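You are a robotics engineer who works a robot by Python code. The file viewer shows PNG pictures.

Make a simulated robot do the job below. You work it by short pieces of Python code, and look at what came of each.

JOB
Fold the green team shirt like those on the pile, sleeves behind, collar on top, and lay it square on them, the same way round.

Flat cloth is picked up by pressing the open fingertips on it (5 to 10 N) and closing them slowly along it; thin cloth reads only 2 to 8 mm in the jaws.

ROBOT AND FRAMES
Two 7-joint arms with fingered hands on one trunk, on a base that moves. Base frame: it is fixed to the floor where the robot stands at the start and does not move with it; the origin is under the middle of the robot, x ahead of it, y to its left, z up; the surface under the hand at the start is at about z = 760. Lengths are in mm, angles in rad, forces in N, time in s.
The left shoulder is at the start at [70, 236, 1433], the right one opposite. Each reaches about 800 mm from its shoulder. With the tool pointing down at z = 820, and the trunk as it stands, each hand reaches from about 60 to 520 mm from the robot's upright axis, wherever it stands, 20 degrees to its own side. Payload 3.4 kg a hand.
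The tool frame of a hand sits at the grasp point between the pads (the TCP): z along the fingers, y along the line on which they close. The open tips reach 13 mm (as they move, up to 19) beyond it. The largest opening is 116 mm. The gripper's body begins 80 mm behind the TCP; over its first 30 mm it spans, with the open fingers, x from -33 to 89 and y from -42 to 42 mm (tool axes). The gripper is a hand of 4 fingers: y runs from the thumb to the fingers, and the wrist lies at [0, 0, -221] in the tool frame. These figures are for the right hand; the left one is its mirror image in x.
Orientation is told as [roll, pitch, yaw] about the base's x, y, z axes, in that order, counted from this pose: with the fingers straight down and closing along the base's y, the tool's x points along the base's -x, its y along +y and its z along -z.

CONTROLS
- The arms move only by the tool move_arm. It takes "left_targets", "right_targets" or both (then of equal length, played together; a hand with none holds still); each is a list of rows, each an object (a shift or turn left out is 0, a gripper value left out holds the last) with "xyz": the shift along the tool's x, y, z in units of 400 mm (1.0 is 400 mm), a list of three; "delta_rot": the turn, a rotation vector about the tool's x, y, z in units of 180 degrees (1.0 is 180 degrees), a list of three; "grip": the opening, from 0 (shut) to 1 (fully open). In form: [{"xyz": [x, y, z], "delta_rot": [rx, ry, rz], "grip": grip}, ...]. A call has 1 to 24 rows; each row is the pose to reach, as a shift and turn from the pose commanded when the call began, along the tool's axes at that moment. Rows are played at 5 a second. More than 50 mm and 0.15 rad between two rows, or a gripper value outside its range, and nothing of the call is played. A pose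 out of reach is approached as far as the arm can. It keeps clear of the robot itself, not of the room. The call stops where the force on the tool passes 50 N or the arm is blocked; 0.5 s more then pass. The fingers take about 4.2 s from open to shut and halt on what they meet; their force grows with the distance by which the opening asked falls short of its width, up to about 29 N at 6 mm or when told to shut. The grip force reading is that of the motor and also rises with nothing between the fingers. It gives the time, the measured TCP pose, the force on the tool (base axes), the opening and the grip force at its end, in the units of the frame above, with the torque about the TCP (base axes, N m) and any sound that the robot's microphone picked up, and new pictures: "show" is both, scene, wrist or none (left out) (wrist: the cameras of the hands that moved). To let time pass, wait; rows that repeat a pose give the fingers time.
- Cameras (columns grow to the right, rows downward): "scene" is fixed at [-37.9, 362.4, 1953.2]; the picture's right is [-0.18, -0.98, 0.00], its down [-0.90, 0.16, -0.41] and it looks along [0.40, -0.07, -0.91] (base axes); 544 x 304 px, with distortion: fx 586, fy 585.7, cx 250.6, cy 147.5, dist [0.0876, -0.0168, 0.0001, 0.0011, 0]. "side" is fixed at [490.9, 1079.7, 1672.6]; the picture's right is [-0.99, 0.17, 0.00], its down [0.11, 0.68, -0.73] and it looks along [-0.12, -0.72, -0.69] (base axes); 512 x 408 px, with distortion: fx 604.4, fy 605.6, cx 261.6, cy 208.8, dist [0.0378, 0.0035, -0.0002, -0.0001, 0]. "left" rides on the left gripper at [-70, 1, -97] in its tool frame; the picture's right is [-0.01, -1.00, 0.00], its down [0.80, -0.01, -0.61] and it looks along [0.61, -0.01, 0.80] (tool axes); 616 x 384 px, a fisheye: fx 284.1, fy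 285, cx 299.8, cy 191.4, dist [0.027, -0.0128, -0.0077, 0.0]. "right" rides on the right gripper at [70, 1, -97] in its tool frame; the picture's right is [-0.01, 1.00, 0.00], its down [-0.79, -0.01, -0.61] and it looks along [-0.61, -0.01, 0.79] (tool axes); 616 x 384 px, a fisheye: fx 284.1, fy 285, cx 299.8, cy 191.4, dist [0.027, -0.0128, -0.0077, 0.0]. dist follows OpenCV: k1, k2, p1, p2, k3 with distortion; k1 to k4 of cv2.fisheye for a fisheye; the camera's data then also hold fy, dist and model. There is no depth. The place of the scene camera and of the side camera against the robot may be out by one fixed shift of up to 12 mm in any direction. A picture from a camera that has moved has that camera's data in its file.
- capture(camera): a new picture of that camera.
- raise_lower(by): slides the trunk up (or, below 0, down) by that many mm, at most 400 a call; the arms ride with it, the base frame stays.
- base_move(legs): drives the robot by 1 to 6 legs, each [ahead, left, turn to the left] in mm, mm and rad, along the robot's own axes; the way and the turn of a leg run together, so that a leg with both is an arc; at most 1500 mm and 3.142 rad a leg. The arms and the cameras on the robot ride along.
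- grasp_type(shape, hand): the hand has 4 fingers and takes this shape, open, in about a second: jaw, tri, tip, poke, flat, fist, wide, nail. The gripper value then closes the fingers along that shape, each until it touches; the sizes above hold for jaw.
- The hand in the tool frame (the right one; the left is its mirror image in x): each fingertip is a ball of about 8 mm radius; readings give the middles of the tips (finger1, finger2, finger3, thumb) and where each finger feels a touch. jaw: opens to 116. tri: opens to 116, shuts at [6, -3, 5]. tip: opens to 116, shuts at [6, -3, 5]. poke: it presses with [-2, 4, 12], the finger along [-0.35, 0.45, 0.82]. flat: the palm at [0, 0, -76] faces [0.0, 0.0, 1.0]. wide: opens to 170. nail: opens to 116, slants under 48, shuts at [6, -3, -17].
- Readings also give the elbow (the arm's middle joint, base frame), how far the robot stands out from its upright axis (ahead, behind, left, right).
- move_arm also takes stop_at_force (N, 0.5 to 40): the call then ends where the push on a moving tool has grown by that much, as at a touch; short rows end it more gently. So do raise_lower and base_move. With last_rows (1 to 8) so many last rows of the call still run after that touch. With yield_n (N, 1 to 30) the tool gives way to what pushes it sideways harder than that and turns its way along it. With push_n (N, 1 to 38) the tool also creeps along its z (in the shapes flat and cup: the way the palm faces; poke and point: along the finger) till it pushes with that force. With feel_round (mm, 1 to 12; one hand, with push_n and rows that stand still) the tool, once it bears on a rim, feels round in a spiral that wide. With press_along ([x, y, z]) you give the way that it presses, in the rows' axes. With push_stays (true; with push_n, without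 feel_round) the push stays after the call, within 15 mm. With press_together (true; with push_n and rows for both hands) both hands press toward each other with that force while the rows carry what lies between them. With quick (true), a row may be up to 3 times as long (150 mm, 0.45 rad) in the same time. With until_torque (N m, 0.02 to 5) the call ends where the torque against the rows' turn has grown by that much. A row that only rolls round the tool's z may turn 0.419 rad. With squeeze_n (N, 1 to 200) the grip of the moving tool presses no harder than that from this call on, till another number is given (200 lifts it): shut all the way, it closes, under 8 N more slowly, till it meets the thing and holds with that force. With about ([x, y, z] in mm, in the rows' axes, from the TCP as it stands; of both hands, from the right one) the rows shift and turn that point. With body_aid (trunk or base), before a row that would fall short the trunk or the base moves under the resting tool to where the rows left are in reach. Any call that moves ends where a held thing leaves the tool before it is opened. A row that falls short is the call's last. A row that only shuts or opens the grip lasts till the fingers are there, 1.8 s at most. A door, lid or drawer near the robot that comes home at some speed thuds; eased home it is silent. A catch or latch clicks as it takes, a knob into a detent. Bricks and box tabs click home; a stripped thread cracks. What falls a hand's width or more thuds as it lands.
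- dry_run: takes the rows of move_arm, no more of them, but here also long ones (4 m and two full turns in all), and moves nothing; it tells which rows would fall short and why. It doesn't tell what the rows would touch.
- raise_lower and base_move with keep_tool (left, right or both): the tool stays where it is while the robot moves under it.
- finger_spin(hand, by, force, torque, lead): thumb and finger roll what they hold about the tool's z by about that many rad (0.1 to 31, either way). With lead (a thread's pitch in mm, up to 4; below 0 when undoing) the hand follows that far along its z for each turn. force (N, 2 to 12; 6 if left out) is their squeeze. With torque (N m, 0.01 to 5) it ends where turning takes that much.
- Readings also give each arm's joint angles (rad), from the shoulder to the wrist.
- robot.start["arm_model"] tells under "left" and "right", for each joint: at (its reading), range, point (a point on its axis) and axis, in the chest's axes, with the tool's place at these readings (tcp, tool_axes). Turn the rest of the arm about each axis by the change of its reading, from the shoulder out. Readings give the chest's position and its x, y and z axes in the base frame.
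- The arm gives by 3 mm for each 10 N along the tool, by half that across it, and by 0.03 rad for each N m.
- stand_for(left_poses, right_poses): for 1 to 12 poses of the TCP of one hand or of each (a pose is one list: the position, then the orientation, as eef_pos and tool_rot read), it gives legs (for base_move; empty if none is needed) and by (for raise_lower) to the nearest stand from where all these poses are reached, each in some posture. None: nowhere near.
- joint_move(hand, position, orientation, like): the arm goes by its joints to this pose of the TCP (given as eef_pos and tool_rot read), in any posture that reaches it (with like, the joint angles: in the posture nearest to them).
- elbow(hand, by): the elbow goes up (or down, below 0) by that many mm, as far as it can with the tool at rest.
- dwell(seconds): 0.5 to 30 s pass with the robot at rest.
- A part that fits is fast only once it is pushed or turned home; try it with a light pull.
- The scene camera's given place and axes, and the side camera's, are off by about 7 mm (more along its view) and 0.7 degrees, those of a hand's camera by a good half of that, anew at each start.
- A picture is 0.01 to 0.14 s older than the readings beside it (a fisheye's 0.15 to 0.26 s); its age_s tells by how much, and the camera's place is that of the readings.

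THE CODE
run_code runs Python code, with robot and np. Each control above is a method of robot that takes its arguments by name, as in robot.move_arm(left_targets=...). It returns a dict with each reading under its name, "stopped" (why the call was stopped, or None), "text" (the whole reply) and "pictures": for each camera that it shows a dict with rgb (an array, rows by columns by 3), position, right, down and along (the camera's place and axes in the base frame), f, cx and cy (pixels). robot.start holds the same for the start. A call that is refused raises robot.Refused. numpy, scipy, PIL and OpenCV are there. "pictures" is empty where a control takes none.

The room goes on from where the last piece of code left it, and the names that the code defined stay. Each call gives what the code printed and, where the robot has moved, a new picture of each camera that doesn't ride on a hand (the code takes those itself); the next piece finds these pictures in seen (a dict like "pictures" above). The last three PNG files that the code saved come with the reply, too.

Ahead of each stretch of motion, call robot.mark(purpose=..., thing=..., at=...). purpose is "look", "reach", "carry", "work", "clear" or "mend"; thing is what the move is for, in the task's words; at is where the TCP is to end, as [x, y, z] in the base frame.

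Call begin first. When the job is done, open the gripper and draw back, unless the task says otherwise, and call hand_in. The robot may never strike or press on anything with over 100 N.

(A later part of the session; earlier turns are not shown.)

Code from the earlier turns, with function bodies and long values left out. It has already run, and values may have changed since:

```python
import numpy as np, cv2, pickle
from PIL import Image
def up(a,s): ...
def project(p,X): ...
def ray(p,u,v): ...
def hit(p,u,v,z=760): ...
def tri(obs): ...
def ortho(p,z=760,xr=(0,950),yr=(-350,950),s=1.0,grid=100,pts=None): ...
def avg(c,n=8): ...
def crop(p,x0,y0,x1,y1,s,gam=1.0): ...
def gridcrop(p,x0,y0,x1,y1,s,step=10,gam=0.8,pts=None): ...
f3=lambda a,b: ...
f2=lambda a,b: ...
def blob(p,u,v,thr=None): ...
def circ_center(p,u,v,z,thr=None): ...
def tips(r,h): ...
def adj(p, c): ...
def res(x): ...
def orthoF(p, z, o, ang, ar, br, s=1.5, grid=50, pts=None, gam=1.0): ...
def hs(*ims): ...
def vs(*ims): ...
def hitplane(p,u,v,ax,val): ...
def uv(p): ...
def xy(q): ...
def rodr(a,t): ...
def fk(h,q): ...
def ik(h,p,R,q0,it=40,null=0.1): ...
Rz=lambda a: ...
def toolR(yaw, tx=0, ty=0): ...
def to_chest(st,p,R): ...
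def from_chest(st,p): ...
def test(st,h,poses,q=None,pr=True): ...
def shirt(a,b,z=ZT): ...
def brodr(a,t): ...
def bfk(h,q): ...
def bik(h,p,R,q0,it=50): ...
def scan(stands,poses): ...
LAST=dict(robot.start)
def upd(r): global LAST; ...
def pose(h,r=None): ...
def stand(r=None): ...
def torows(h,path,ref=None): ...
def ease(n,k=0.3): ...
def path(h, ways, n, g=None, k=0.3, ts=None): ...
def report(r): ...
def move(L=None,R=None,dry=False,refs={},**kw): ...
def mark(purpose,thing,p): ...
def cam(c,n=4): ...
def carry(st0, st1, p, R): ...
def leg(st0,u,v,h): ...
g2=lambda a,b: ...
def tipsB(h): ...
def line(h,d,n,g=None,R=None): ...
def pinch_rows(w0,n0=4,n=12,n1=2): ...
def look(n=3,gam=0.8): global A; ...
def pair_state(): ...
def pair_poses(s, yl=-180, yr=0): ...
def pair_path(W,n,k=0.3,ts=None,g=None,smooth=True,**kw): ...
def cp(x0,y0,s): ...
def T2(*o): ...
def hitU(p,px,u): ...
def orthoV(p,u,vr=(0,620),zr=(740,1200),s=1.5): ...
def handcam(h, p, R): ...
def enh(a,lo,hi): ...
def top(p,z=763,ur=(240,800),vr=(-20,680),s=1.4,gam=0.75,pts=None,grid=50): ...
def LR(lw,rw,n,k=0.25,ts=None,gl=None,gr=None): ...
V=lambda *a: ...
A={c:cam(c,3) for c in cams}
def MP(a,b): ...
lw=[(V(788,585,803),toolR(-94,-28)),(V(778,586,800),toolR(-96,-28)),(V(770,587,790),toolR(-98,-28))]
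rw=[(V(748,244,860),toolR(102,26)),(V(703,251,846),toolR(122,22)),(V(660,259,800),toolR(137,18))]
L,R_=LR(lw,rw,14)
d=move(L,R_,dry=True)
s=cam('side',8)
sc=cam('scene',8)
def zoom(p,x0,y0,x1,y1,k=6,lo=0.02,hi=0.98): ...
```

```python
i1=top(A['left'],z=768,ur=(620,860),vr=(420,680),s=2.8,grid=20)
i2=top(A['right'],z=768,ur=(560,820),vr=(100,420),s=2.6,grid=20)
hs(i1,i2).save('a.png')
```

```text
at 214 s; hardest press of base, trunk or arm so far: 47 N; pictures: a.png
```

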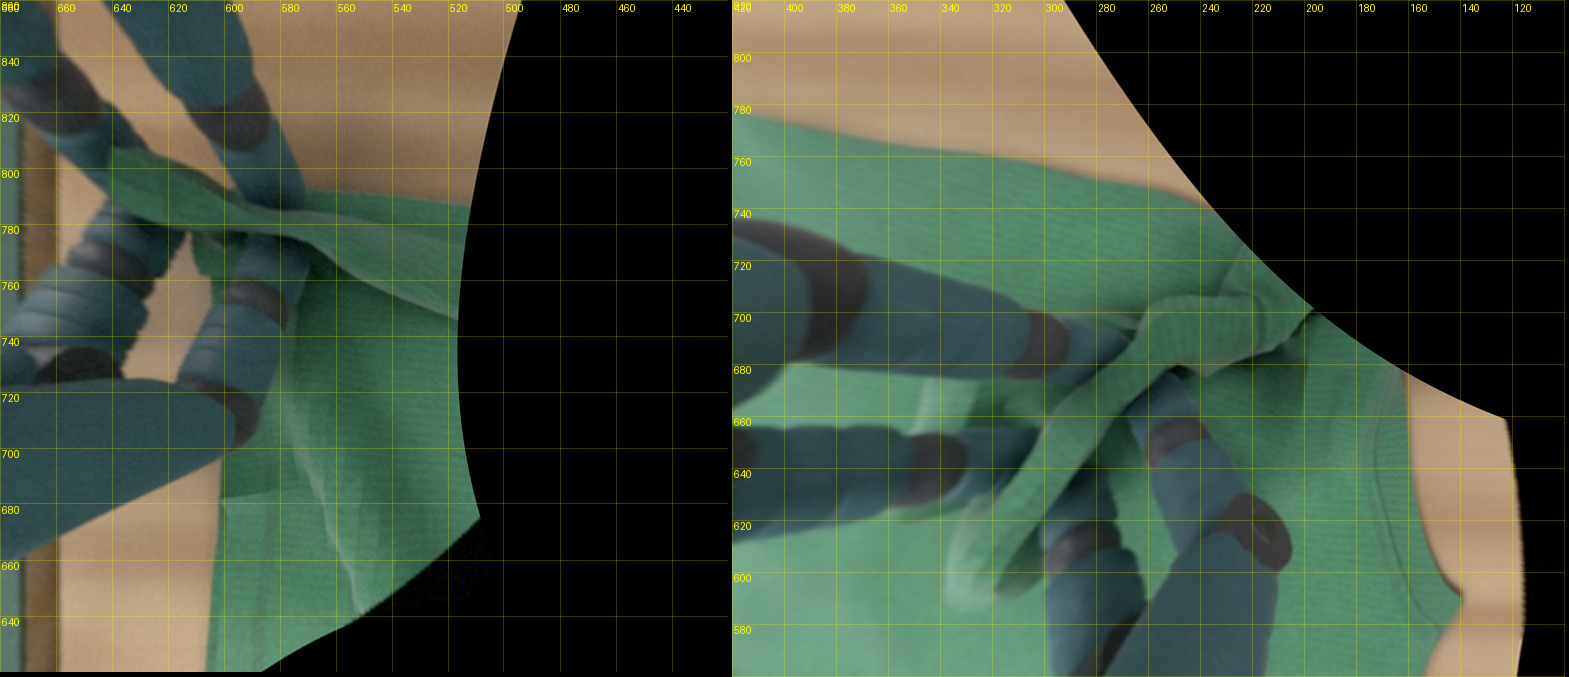

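```python
mark('clear','green team shirt',(700,590,880))
Rl=pose('left')[1]; Rr=pose('right')[1]
gl=[None,None,0.2,0.3,0.38,0.38]; 
Lp=[V(766,587,788),V(763,587,787),V(762,587,789),V(761,587,792),V(760,587,797),V(759,587,806)]
Rp=[V(659,257,796),V(658,255,794),V(657,254,795),V(656,253,798),V(655,252,803),V(654,251,812)]
L=[(p,Rl,g) for p,g in zip(Lp,gl)]; R_=[(p,Rr,g) for p,g in zip(Rp,gl)]
# make the opening rows slow enough for the fingers, then rise
L2=[];R2=[]
for i,(a,b) in enumerate(zip(L,R_)):
    L2.append(a);R2.append(b)
    if i in (2,3): 
        L2.append(((a[0]+L[i+1][0])/2,Rl,(a[2]+L[i+1][2])/2)); R2.append(((b[0]+R_[i+1][0])/2,Rr,(b[2]+R_[i+1][2])/2))
for s_,(pl_,pr_) in zip((0.15,0.4,0.7,0.9,1.0),[(V(755,587,825),V(650,252,831)),(V(742,588,850),V(638,255,855)),(V(722,589,870),V(618,260,874)),(V(707,590,878),V(604,264,881)),(V(700,590,880),V(598,266,883))]):
    L2.append((pl_,toolR(-98+4*s_,-28+10*s_),0.38)); R2.append((pr_,toolR(136.6-22*s_,18-6*s_),0.38))
d=move(L2,R2,dry=True)
if 'every row is in reach' in d['text']:
    r=move(L2,R2)
    look(3)
    im1=top(A['scene'],ur=(380,920),vr=(60,680),s=1.4)
    im2=top(A['side'],ur=(380,920),vr=(60,680),s=1.4)
    hs(im1,im2).save('c.png')
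```

```text
every row is in reach
left fingertips at the last pose, as now bent (base frame): [[441.0, 794.0, 880.0], [427.0, 829.0, 880.0], [419.0, 827.0, 877.0], [426.0, 790.0, 875.0]]
right fingertips at the last pose, as now bent (base frame): [[466.0, 453.0, 881.0], [437.0, 478.0, 879.0], [448.0, 490.0, 882.0], [477.0, 465.0, 882.0]]
t 217.0 stopped None stand [ 114.7  363.5    0.2 1186. ]
  left [699.6 590.5 879.7] rpy [ 18.1   0.  -94.3] F [ 1.2 -0.5  0.7] w 43.3 gf 0.0 elb [ 383.  777. 1105.] q [ 1.14  0.79 -1.27  1.57  1.07 -1.31  0.68]
  right [597.9 264.7 882.8] rpy [-12.    0.  114.8] F [ 0.1 -0.7 -0.4] w 44.5 gf 0.0 elb [ 415.  -22. 1151.] q [ 1.43  0.69 -1.68  1.86  1.26 -1.26 -2.35]
at 217 s; hardest press of base, trunk or arm so far: 47 N; pictures: scene, side, a.png, b.png, c.png
```

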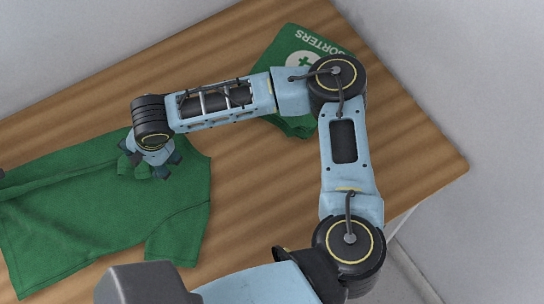

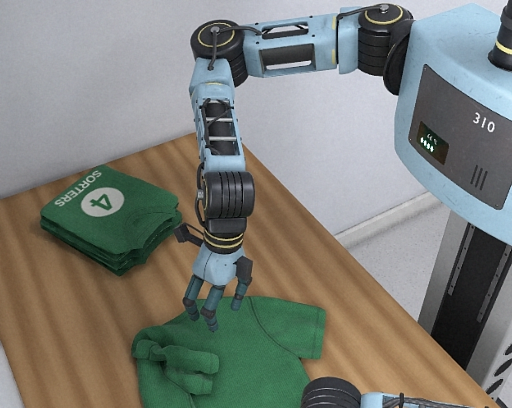

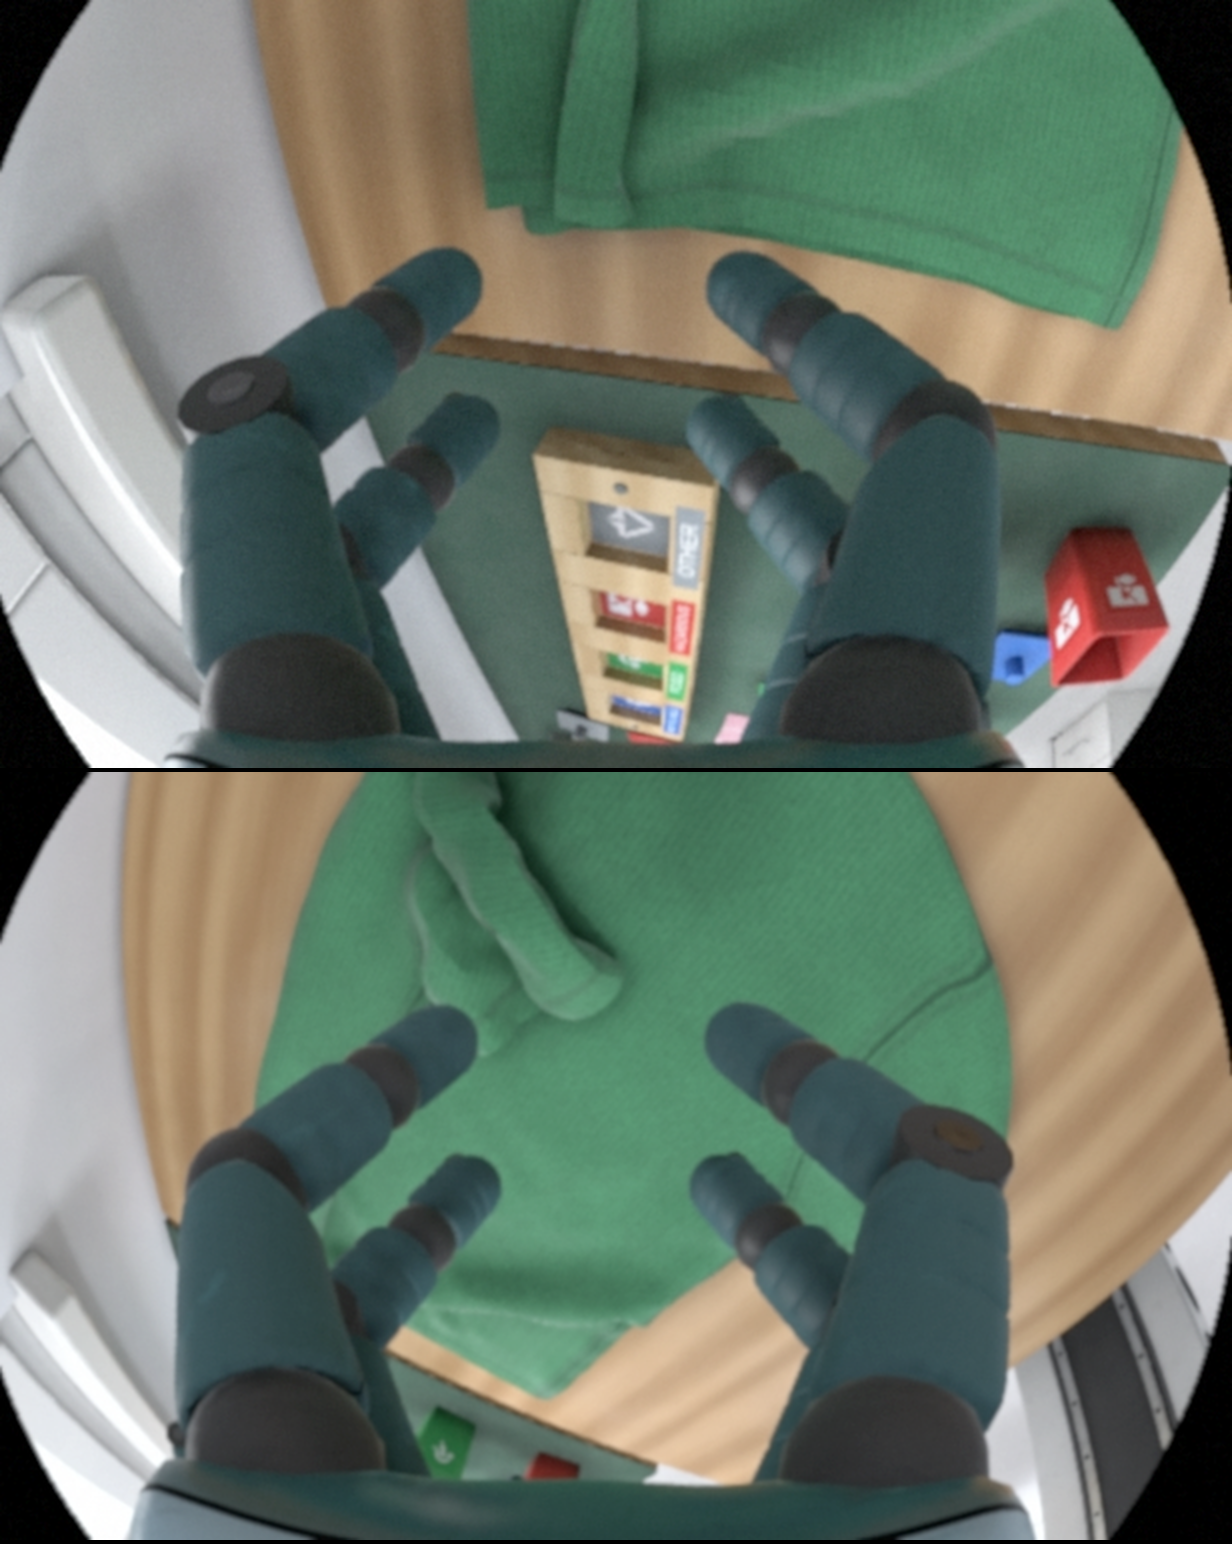

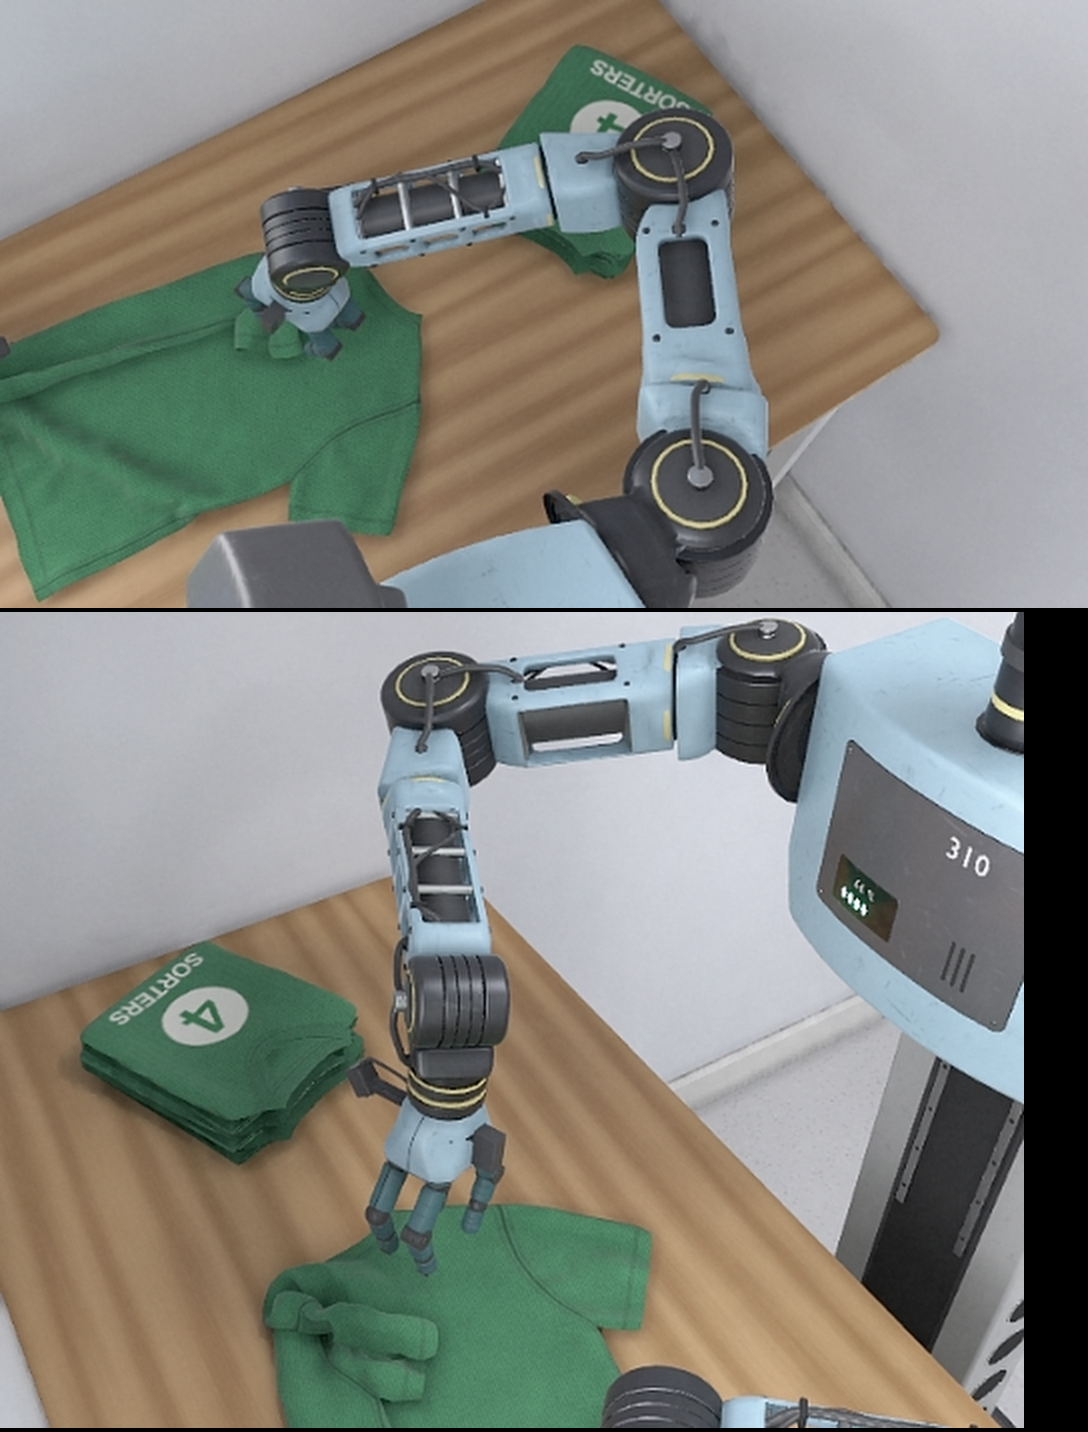

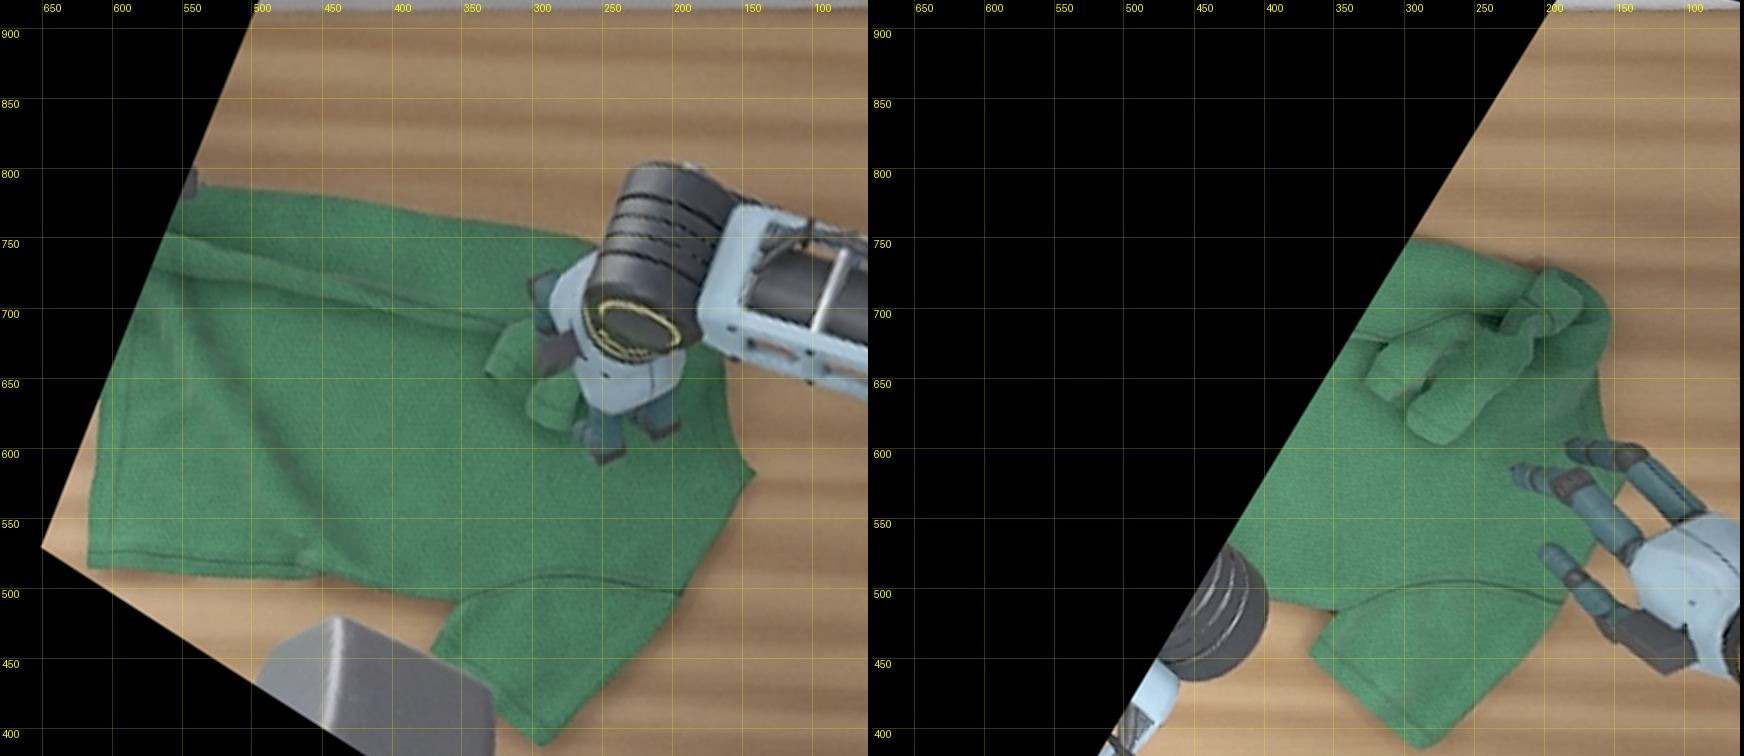

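```python
s=cam('side',10); sc=cam('scene',10)
hs(zoom(s,120,285,260,408,7),zoom(A['right'],170,0,380,160,4)).save('a.png')
i1=top(A['left'],z=765,ur=(480,820),vr=(480,680),s=2.6,grid=20)
i2=top(A['right'],z=765,ur=(360,800),vr=(150,420),s=2.0,grid=20)
hs(i1,i2).save('b.png')
```

```text
at 217 s; hardest press of base, trunk or arm so far: 47 N; pictures: a.png, b.png
```

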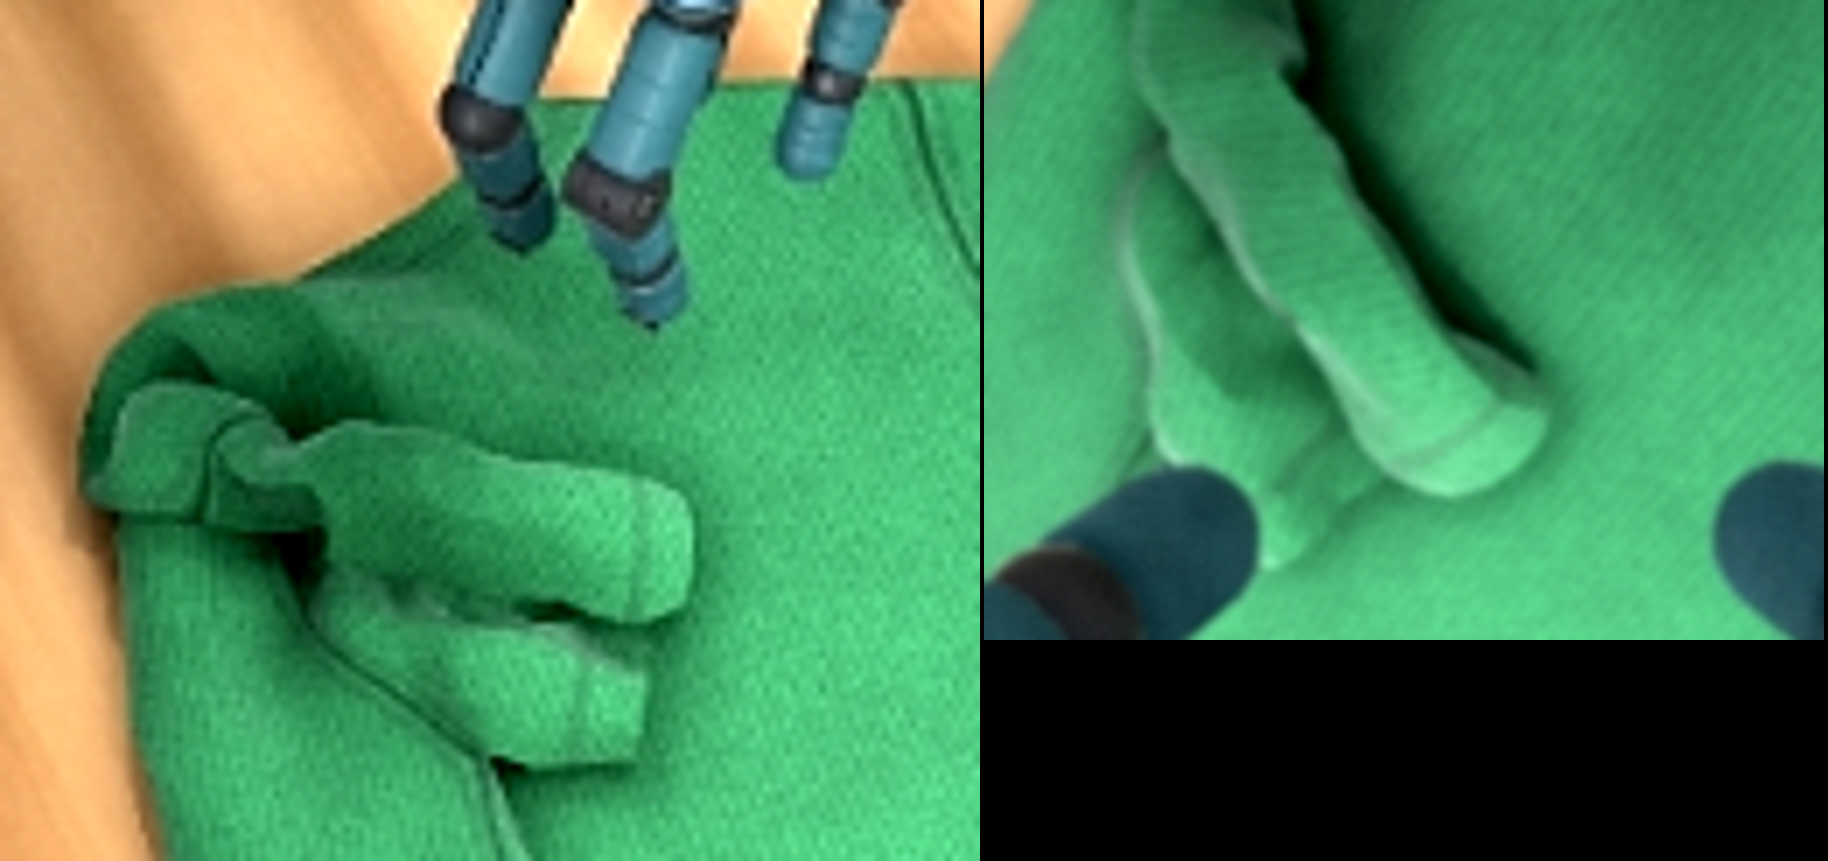

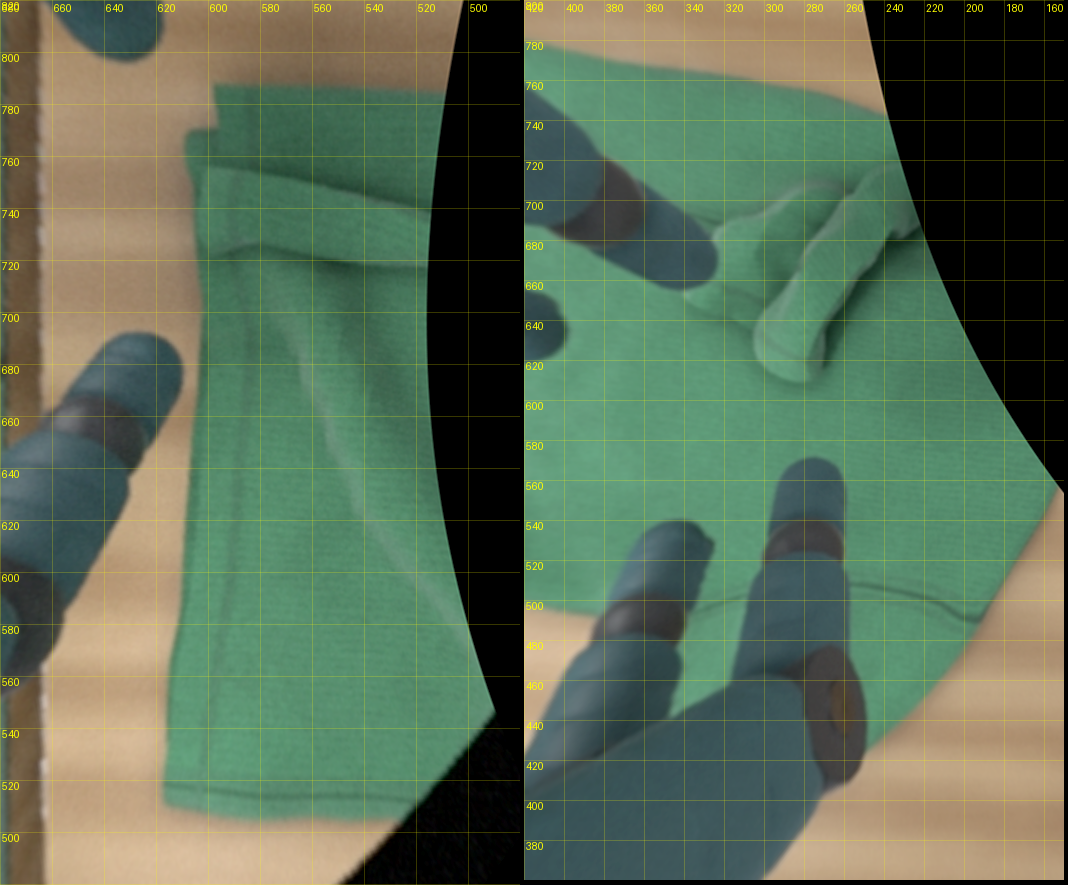

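```python
ql=np.array(LAST['left_joint angles']); qr=np.array(LAST['right_joint angles'])
print('side 1')
st=stand()
test(st,'left',[(V(540,590,860),toolR(-92,-5)),(V(534,590,776),toolR(-92)),(V(590,610,830),toolR(-95)),(V(650,612,788),toolR(-97))],q=ql)
test(st,'right',[(V(440,290,860),toolR(95,5)),(V(427,293,776),toolR(93)),(V(560,280,900),toolR(85)),(V(700,255,795),toolR(76))],q=qr)
for st in [(185,365,-27,1150),(150,365,-27,1150)]:
    print('H1 pinch',st)
    test(st,'left',[(V(690,300,880),toolR(-50)),(V(708,160,776),toolR(-15)),(V(700,80,910),toolR(-15))],q=ql)
    test(st,'right',[(V(600,200,880),toolR(50)),(V(565,174,776),toolR(5)),(V(557,94,910),toolR(5))],q=qr)
for st in [(185,365,-3,1150),(150,365,-3,1150)]:
    print('H1 end',st)
    test(st,'left',[(V(718,260,940),toolR(-40)),(V(718,260,940),toolR(-5)),(V(735,430,800),toolR(5)),(V(735,410,776),toolR(-20))],q=ql)
    test(st,'right',[(V(575,274,940),toolR(40)),(V(575,274,940),toolR(-5)),(V(592,444,800),toolR(-15)),(V(592,424,776),toolR(5))],q=qr)
for st in [(150,170,-33,1190),(170,150,-25,1190),(190,130,-20,1220)]:
    print('pile',st)
    test(st,'left',[(V(700,0,1000),toolR(-40)),(V(755,-200,1010),toolR(12,0,0)),(V(678,-54,835),toolR(12))],q=ql)
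    test(st,'right',[(V(570,-60,1000),toolR(50)),(V(626,-264,1010),toolR(36)),(V(549,-118,835),toolR(36))],q=qr)
```

```text
side 1
  left [540. 590. 860.] err 0 0.00 q [ 1.06  1.06 -1.35  2.05  1.18 -1.43  0.95] margin 0.46 j4 elbow [ 329.  825. 1115.] sw 349
  left [534. 590. 776.] err 0 0.00 q [ 0.95  0.95 -1.42  1.85  1.12 -1.32  0.89] margin 0.66 j4 elbow [ 338.  807. 1084.] sw 394
  left [590. 610. 830.] err 0 0.00 q [ 1.11  0.92 -1.4   1.7   1.27 -1.41  0.69] margin 0.59 j6 elbow [ 359.  801. 1107.] sw 424
  left [650. 612. 788.] err 0 0.00 q [ 1.1   0.7  -1.41  1.3   1.26 -1.34  0.48] margin 0.67 j6 elbow [ 393.  756. 1088.] sw 494
  right [440. 290. 860.] err 0 0.00 q [ 1.35  0.64 -1.76  2.26  1.14 -1.44 -1.56] margin 0.26 j4 elbow [ 420.  -13. 1128.] sw 300
  right [427. 293. 776.] err 0 0.00 q [ 1.11  0.6  -1.78  2.07  1.   -1.37 -1.61] margin 0.44 j4 elbow [ 406.   -1. 1074.] sw 345
  right [560. 280. 900.] err 0 0.00 q [ 1.44  0.57 -1.62  1.8   1.44 -1.48 -1.82] margin 0.53 j6 elbow [ 434.    4. 1152.] sw 405
  right [700. 255. 795.] err 0 0.00 q [ 1.24  0.21 -1.55  0.82  1.36 -1.32 -2.25] margin 0.61 j2 elbow [ 450.  101. 1098.] sw 552
H1 pinch (185, 365, -27, 1150)
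  left [690. 300. 880.] err 0 0.00 q [ 1.26  0.76 -1.33  1.76  1.35 -1.63  2.13] margin 0.38 j6 elbow [ 621.  597. 1090.] sw 413
  left [708. 160. 776.] err 0 0.00 q [ 1.15  0.14 -1.34  0.95  1.14 -1.46  2.56] margin 0.44 j7 elbow [ 590.  437. 1044.] sw 539
  left [700.  80. 910.] err 0 0.00 q [ 1.46 -0.22 -1.32  0.48  1.28 -1.6   2.46] margin 0.18 j2 elbow [ 551.  346. 1130.] sw 574
  right [600. 200. 880.] err 0 0.00 q [ 1.49  0.14 -1.63  1.48  1.5  -1.49 -1.57] margin 0.51 j6 elbow [ 383.  -13. 1127.] sw 465
  right [565. 174. 776.] err 0 0.00 q [ 1.27  0.27 -1.7   1.56  1.27 -1.37 -0.78] margin 0.64 j6 elbow [ 354.  -36. 1066.] sw 450
  right [557.  94. 910.] err 0 0.00 q [ 1.56  0.53 -1.62  1.75  1.56 -1.52 -0.9 ] margin 0.49 j6 elbow [ 317.  -93. 1147.] sw 414
H1 pinch (150, 365, -27, 1150)
  left [690. 300. 880.] err 0 0.00 q [ 1.27  0.73 -1.33  1.61  1.35 -1.62  2.02] margin 0.39 j6 elbow [ 589.  587. 1092.] sw 441
  left [708. 160. 776.] err 0 0.00 q [ 1.2   0.05 -1.34  0.69  1.18 -1.41  2.4 ] margin 0.45 j2 elbow [ 548.  413. 1057.] sw 563
  left [700.  80. 910.] err 16 0.01 q [ 1.52 -0.37 -1.28  0.08  1.25 -1.54  2.23] margin 0.03 j2 elbow [ 485.  319. 1146.] sw 579
  right [600. 200. 880.] err 0 0.00 q [ 1.48  0.04 -1.61  1.27  1.5  -1.5  -1.68] margin 0.44 j2 elbow [ 361.   12. 1124.] sw 499
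  right [565. 174. 776.] err 0 0.00 q [ 1.26  0.17 -1.66  1.37  1.29 -1.38 -0.89] margin 0.57 j2 elbow [ 334.  -13. 1064.] sw 483
  right [557.  94. 910.] err 0 0.00 q [ 1.55  0.42 -1.6   1.57  1.55 -1.53 -0.98] margin 0.48 j6 elbow [ 303.  -74. 1144.] sw 449
H1 end (185, 365, -3, 1150)
  left [718. 260. 940.] err 0 0.00 q [ 1.5  -0.22 -1.37  0.74  1.37 -1.66  1.86] margin 0.19 j2 elbow [ 528.  497. 1139.] sw 559
  left [718. 260. 940.] err 0 0.00 q [ 1.54 -0.21 -1.46  0.74  1.47 -1.63  2.48] margin 0.19 j2 elbow [ 529.  499. 1147.] sw 559
  left [735. 430. 800.] err 0 0.00 q [ 1.25  0.35 -1.48  1.2   1.3  -1.44  2.57] margin 0.43 j7 elbow [ 529.  650. 1069.] sw 509
  left [735. 410. 776.] err 0 0.00 q [ 1.21  0.26 -1.48  1.1   1.26 -1.4   2.12] margin 0.60 j6 elbow [ 529.  627. 1057.] sw 522
  right [575. 274. 940.] err 0 0.00 q [ 1.64  0.59 -1.61  2.    1.63 -1.55 -0.91] margin 0.46 j6 elbow [ 482.  -16. 1166.] sw 360
  right [575. 274. 940.] err 0 0.00 q [ 1.7   0.59 -1.67  2.    1.66 -1.51 -0.13] margin 0.50 j6 elbow [ 482.  -16. 1178.] sw 360
  right [592. 444. 800.] err 0 0.00 q [ 1.33 -0.06 -1.72  1.35  1.36 -1.39  0.08] margin 0.34 j2 elbow [ 512.  156. 1081.] sw 487
  right [592. 424. 776.] err 0 0.00 q [ 1.25  0.01 -1.7   1.39  1.28 -1.39 -0.28] margin 0.41 j2 elbow [ 507.  138. 1060.] sw 481
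H1 end (150, 365, -3, 1150)
  left [718. 260. 940.] err 42 0.07 q [ 1.55 -0.37 -1.26  0.23  1.25 -1.62  1.59] margin 0.03 j2 elbow [ 475.  460. 1154.] sw 580
  left [718. 260. 940.] err 60 0.10 q [ 1.56 -0.37 -1.31  0.17  1.31 -1.6   2.17] margin 0.03 j2 elbow [ 475.  459. 1157.] sw 580
  left [735. 430. 800.] err 827 0.81 q [ 2.94 -0.37 -0.73  0.06  1.89 -1.98 -2.97] margin 0.03 j1 elbow [ 260.  478. 1398.] sw 579
  left [735. 410. 776.] err 840 1.71 q [ 2.94 -0.37 -1.14  0.06  1.5  -1.71 -2.97] margin 0.03 j1 elbow [ 268.  471. 1393.] sw 579
  right [575. 274. 940.] err 0 0.00 q [ 1.63  0.55 -1.61  1.86  1.62 -1.55 -1.01] margin 0.45 j6 elbow [ 454.   -6. 1165.] sw 392
  right [575. 274. 940.] err 0 0.00 q [ 1.68  0.55 -1.66  1.86  1.66 -1.52 -0.23] margin 0.49 j6 elbow [ 453.   -5. 1176.] sw 392
  right [592. 444. 800.] err 0 0.00 q [ 1.32 -0.1  -1.69  1.18  1.37 -1.4  -0.05] margin 0.30 j2 elbow [ 475.  169. 1080.] sw 512
  right [592. 424. 776.] err 0 0.00 q [ 1.24 -0.04 -1.66  1.22  1.28 -1.39 -0.41] margin 0.36 j2 elbow [ 471.  151. 1060.] sw 507
pile (150, 170, -33, 1190)
  left [ 700.    0. 1000.] err 0 0.00 q [ 1.49  0.54 -1.36  1.35  1.47 -1.72  2.25] margin 0.28 j6 elbow [ 613.  289. 1178.] sw 487
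  left [ 755. -200. 1010.] err 81 0.09 q [ 1.58 -0.04 -1.4   0.55  1.4  -1.58  2.94] margin 0.06 j7 elbow [ 547.  145. 1198.] sw 571
  left [678. -54. 835.] err 0 0.04 q [ 0.98  0.2  -0.97  1.07  0.85 -1.64  2.97] margin 0.03 j7 elbow [ 557.  226. 1053.] sw 526
  right [ 570.  -60. 1000.] err 0 0.00 q [ 1.67  0.12 -1.6   1.35  1.67 -1.58 -1.79] margin 0.43 j6 elbow [ 311. -221. 1216.] sw 487
  right [ 626. -264. 1010.] err 0 0.00 q [ 1.63 -0.03 -1.52  0.38  1.55 -1.65 -2.36] margin 0.35 j4 elbow [ 332. -186. 1209.] sw 578
  right [ 549. -118.  835.] err 0 0.00 q [ 1.31  0.26 -1.64  1.35  1.35 -1.39 -1.66] margin 0.62 j6 elbow [ 280. -248. 1117.] sw 486
pile (170, 150, -25, 1190)
  left [ 700.    0. 1000.] err 0 0.00 q [ 1.51  0.38 -1.39  1.31  1.48 -1.71  2.23] margin 0.29 j6 elbow [ 609.  288. 1181.] sw 493
  left [ 755. -200. 1010.] err 93 0.08 q [ 1.59 -0.17 -1.41  0.51  1.41 -1.59  2.93] margin 0.07 j7 elbow [ 546.  153. 1199.] sw 573
  left [678. -54. 835.] err 0 0.04 q [ 1.03  0.07 -1.08  1.02  0.89 -1.62  2.97] margin 0.03 j7 elbow [ 555.  225. 1061.] sw 532
  right [ 570.  -60. 1000.] err 0 0.00 q [ 1.69  0.36 -1.61  1.65  1.68 -1.57 -1.59] margin 0.44 j6 elbow [ 349. -270. 1220.] sw 435
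  right [ 626. -264. 1010.] err 0 0.00 q [ 1.68  0.49 -1.62  1.13  1.65 -1.61 -2.  ] margin 0.39 j6 elbow [ 323. -297. 1216.] sw 518
  right [ 549. -118.  835.] err 0 0.00 q [ 1.34  0.51 -1.7   1.66  1.34 -1.35 -1.45] margin 0.66 j6 elbow [ 314. -298. 1129.] sw 433
pile (190, 130, -20, 1220)
  left [ 700.    0. 1000.] err 0 0.00 q [ 1.44  0.32 -1.39  1.36  1.42 -1.68  2.24] margin 0.32 j6 elbow [ 612.  290. 1191.] sw 485
  left [ 755. -200. 1010.] err 89 0.12 q [ 1.53 -0.21 -1.41  0.56  1.37 -1.54  2.96] margin 0.04 j7 elbow [ 559.  158. 1214.] sw 571
  left [678. -54. 835.] err 0 0.01 q [ 0.96 -0.   -1.11  1.    0.83 -1.57  2.97] margin 0.03 j7 elbow [ 550.  222. 1075.] sw 534
  right [ 570.  -60. 1000.] err 0 0.00 q [ 1.62  0.49 -1.62  1.85  1.61 -1.53 -1.44] margin 0.47 j6 elbow [ 384. -301. 1232.] sw 395
  right [ 626. -264. 1010.] err 0 0.00 q [ 1.63  0.74 -1.62  1.45  1.62 -1.57 -1.83] margin 0.44 j6 elbow [ 332. -346. 1232.] sw 470
  right [ 549. -118.  835.] err 0 0.00 q [ 1.25  0.64 -1.71  1.8   1.23 -1.32 -1.32] margin 0.69 j6 elbow [ 342. -325. 1141.] sw 404
at 217 s; hardest press of base, trunk or arm so far: 47 N; pictures: none, as the robot has not moved
```

```python
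mark('reach','green team shirt',(526,588,795))
lw=[(V(600,589,868),toolR(-92,-8)),(V(535,588,825),toolR(-90,-1)),(V(526,588,795),toolR(-90,0))]
rw=[(V(510,280,872),toolR(100,5)),(V(445,292,828),toolR(91,1)),(V(435,293,795),toolR(90,0))]
L,R_=LR(lw,rw,9,gl=44,gr=40)
print([g for p,R,g in L],[g for p,R,g in R_])
d=move(L,R_,dry=True)
if 'every row is in reach' in d['text']:
    r=move(L,R_)
    look(3)
    def tips_uv(h,z=None):
        p,R=pose(h); return [p+R@np.array(t) for t in LAST[h+'_fingertips']]
    for h in ('left','right'): print(h,np.round(tips_uv(h)))
    i1=top(A['left'],z=764,ur=(460,640),vr=(500,660),s=4,grid=20,pts=[t[:2] for t in tips_uv('left')])
    i2=top(A['right'],z=764,ur=(360,540),vr=(200,400),s=4,grid=20,pts=[t[:2] for t in tips_uv('right')])
    hs(i1,i2).save('c.png')
```

```text
[0.37394636015325666, 0.37461685823754787, 0.37528735632183907, 0.3759578544061302, 0.3766283524904215, 0.37729885057471263, 0.3779693486590038, 0.37863984674329504, 0.3793103448275862] [0.3793103448275862, 0.375, 0.3706896551724138, 0.36637931034482757, 0.3620689655172414, 0.3577586206896552, 0.35344827586206895, 0.34913793103448276, 0.3448275862068966]
every row is in reach
left fingertips at the last pose, as now bent (base frame): [[303.0, 735.0, 790.0], [288.0, 771.0, 791.0], [233.0, 748.0, 790.0], [247.0, 714.0, 790.0]]
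right fingertips at the last pose, as now bent (base frame): [[273.0, 407.0, 790.0], [259.0, 442.0, 791.0], [315.0, 464.0, 790.0], [329.0, 429.0, 791.0]]
t 219.3 stopped None stand [ 114.7  363.5    0.2 1185.1]
  left [526.2 587.8 795.3] rpy [ -0.1  -0.3 -89.9] F [0.5 0.1 0.2] w 43.3 gf 0.0 elb [ 331.  814. 1086.] q [ 0.94  0.99 -1.37  1.93  1.13 -1.38  0.95]
  right [435.3 293.7 795.2] rpy [ 0.2 -0.2 90. ] F [0.2 0.  0.1] w 41.4 gf 0.0 elb [ 414.   -1. 1098.] q [ 1.23  0.6  -1.82  2.09  1.1  -1.34 -1.55]
left [[556. 569. 791.]
 [556. 607. 791.]
 [496. 607. 789.]
 [497. 570. 791.]]
right [[408. 275. 791.]
 [407. 313. 791.]
 [463. 312. 791.]
 [464. 274. 790.]]
at 219 s; hardest press of base, trunk or arm so far: 47 N; pictures: scene, side, a.png, b.png, c.png
```

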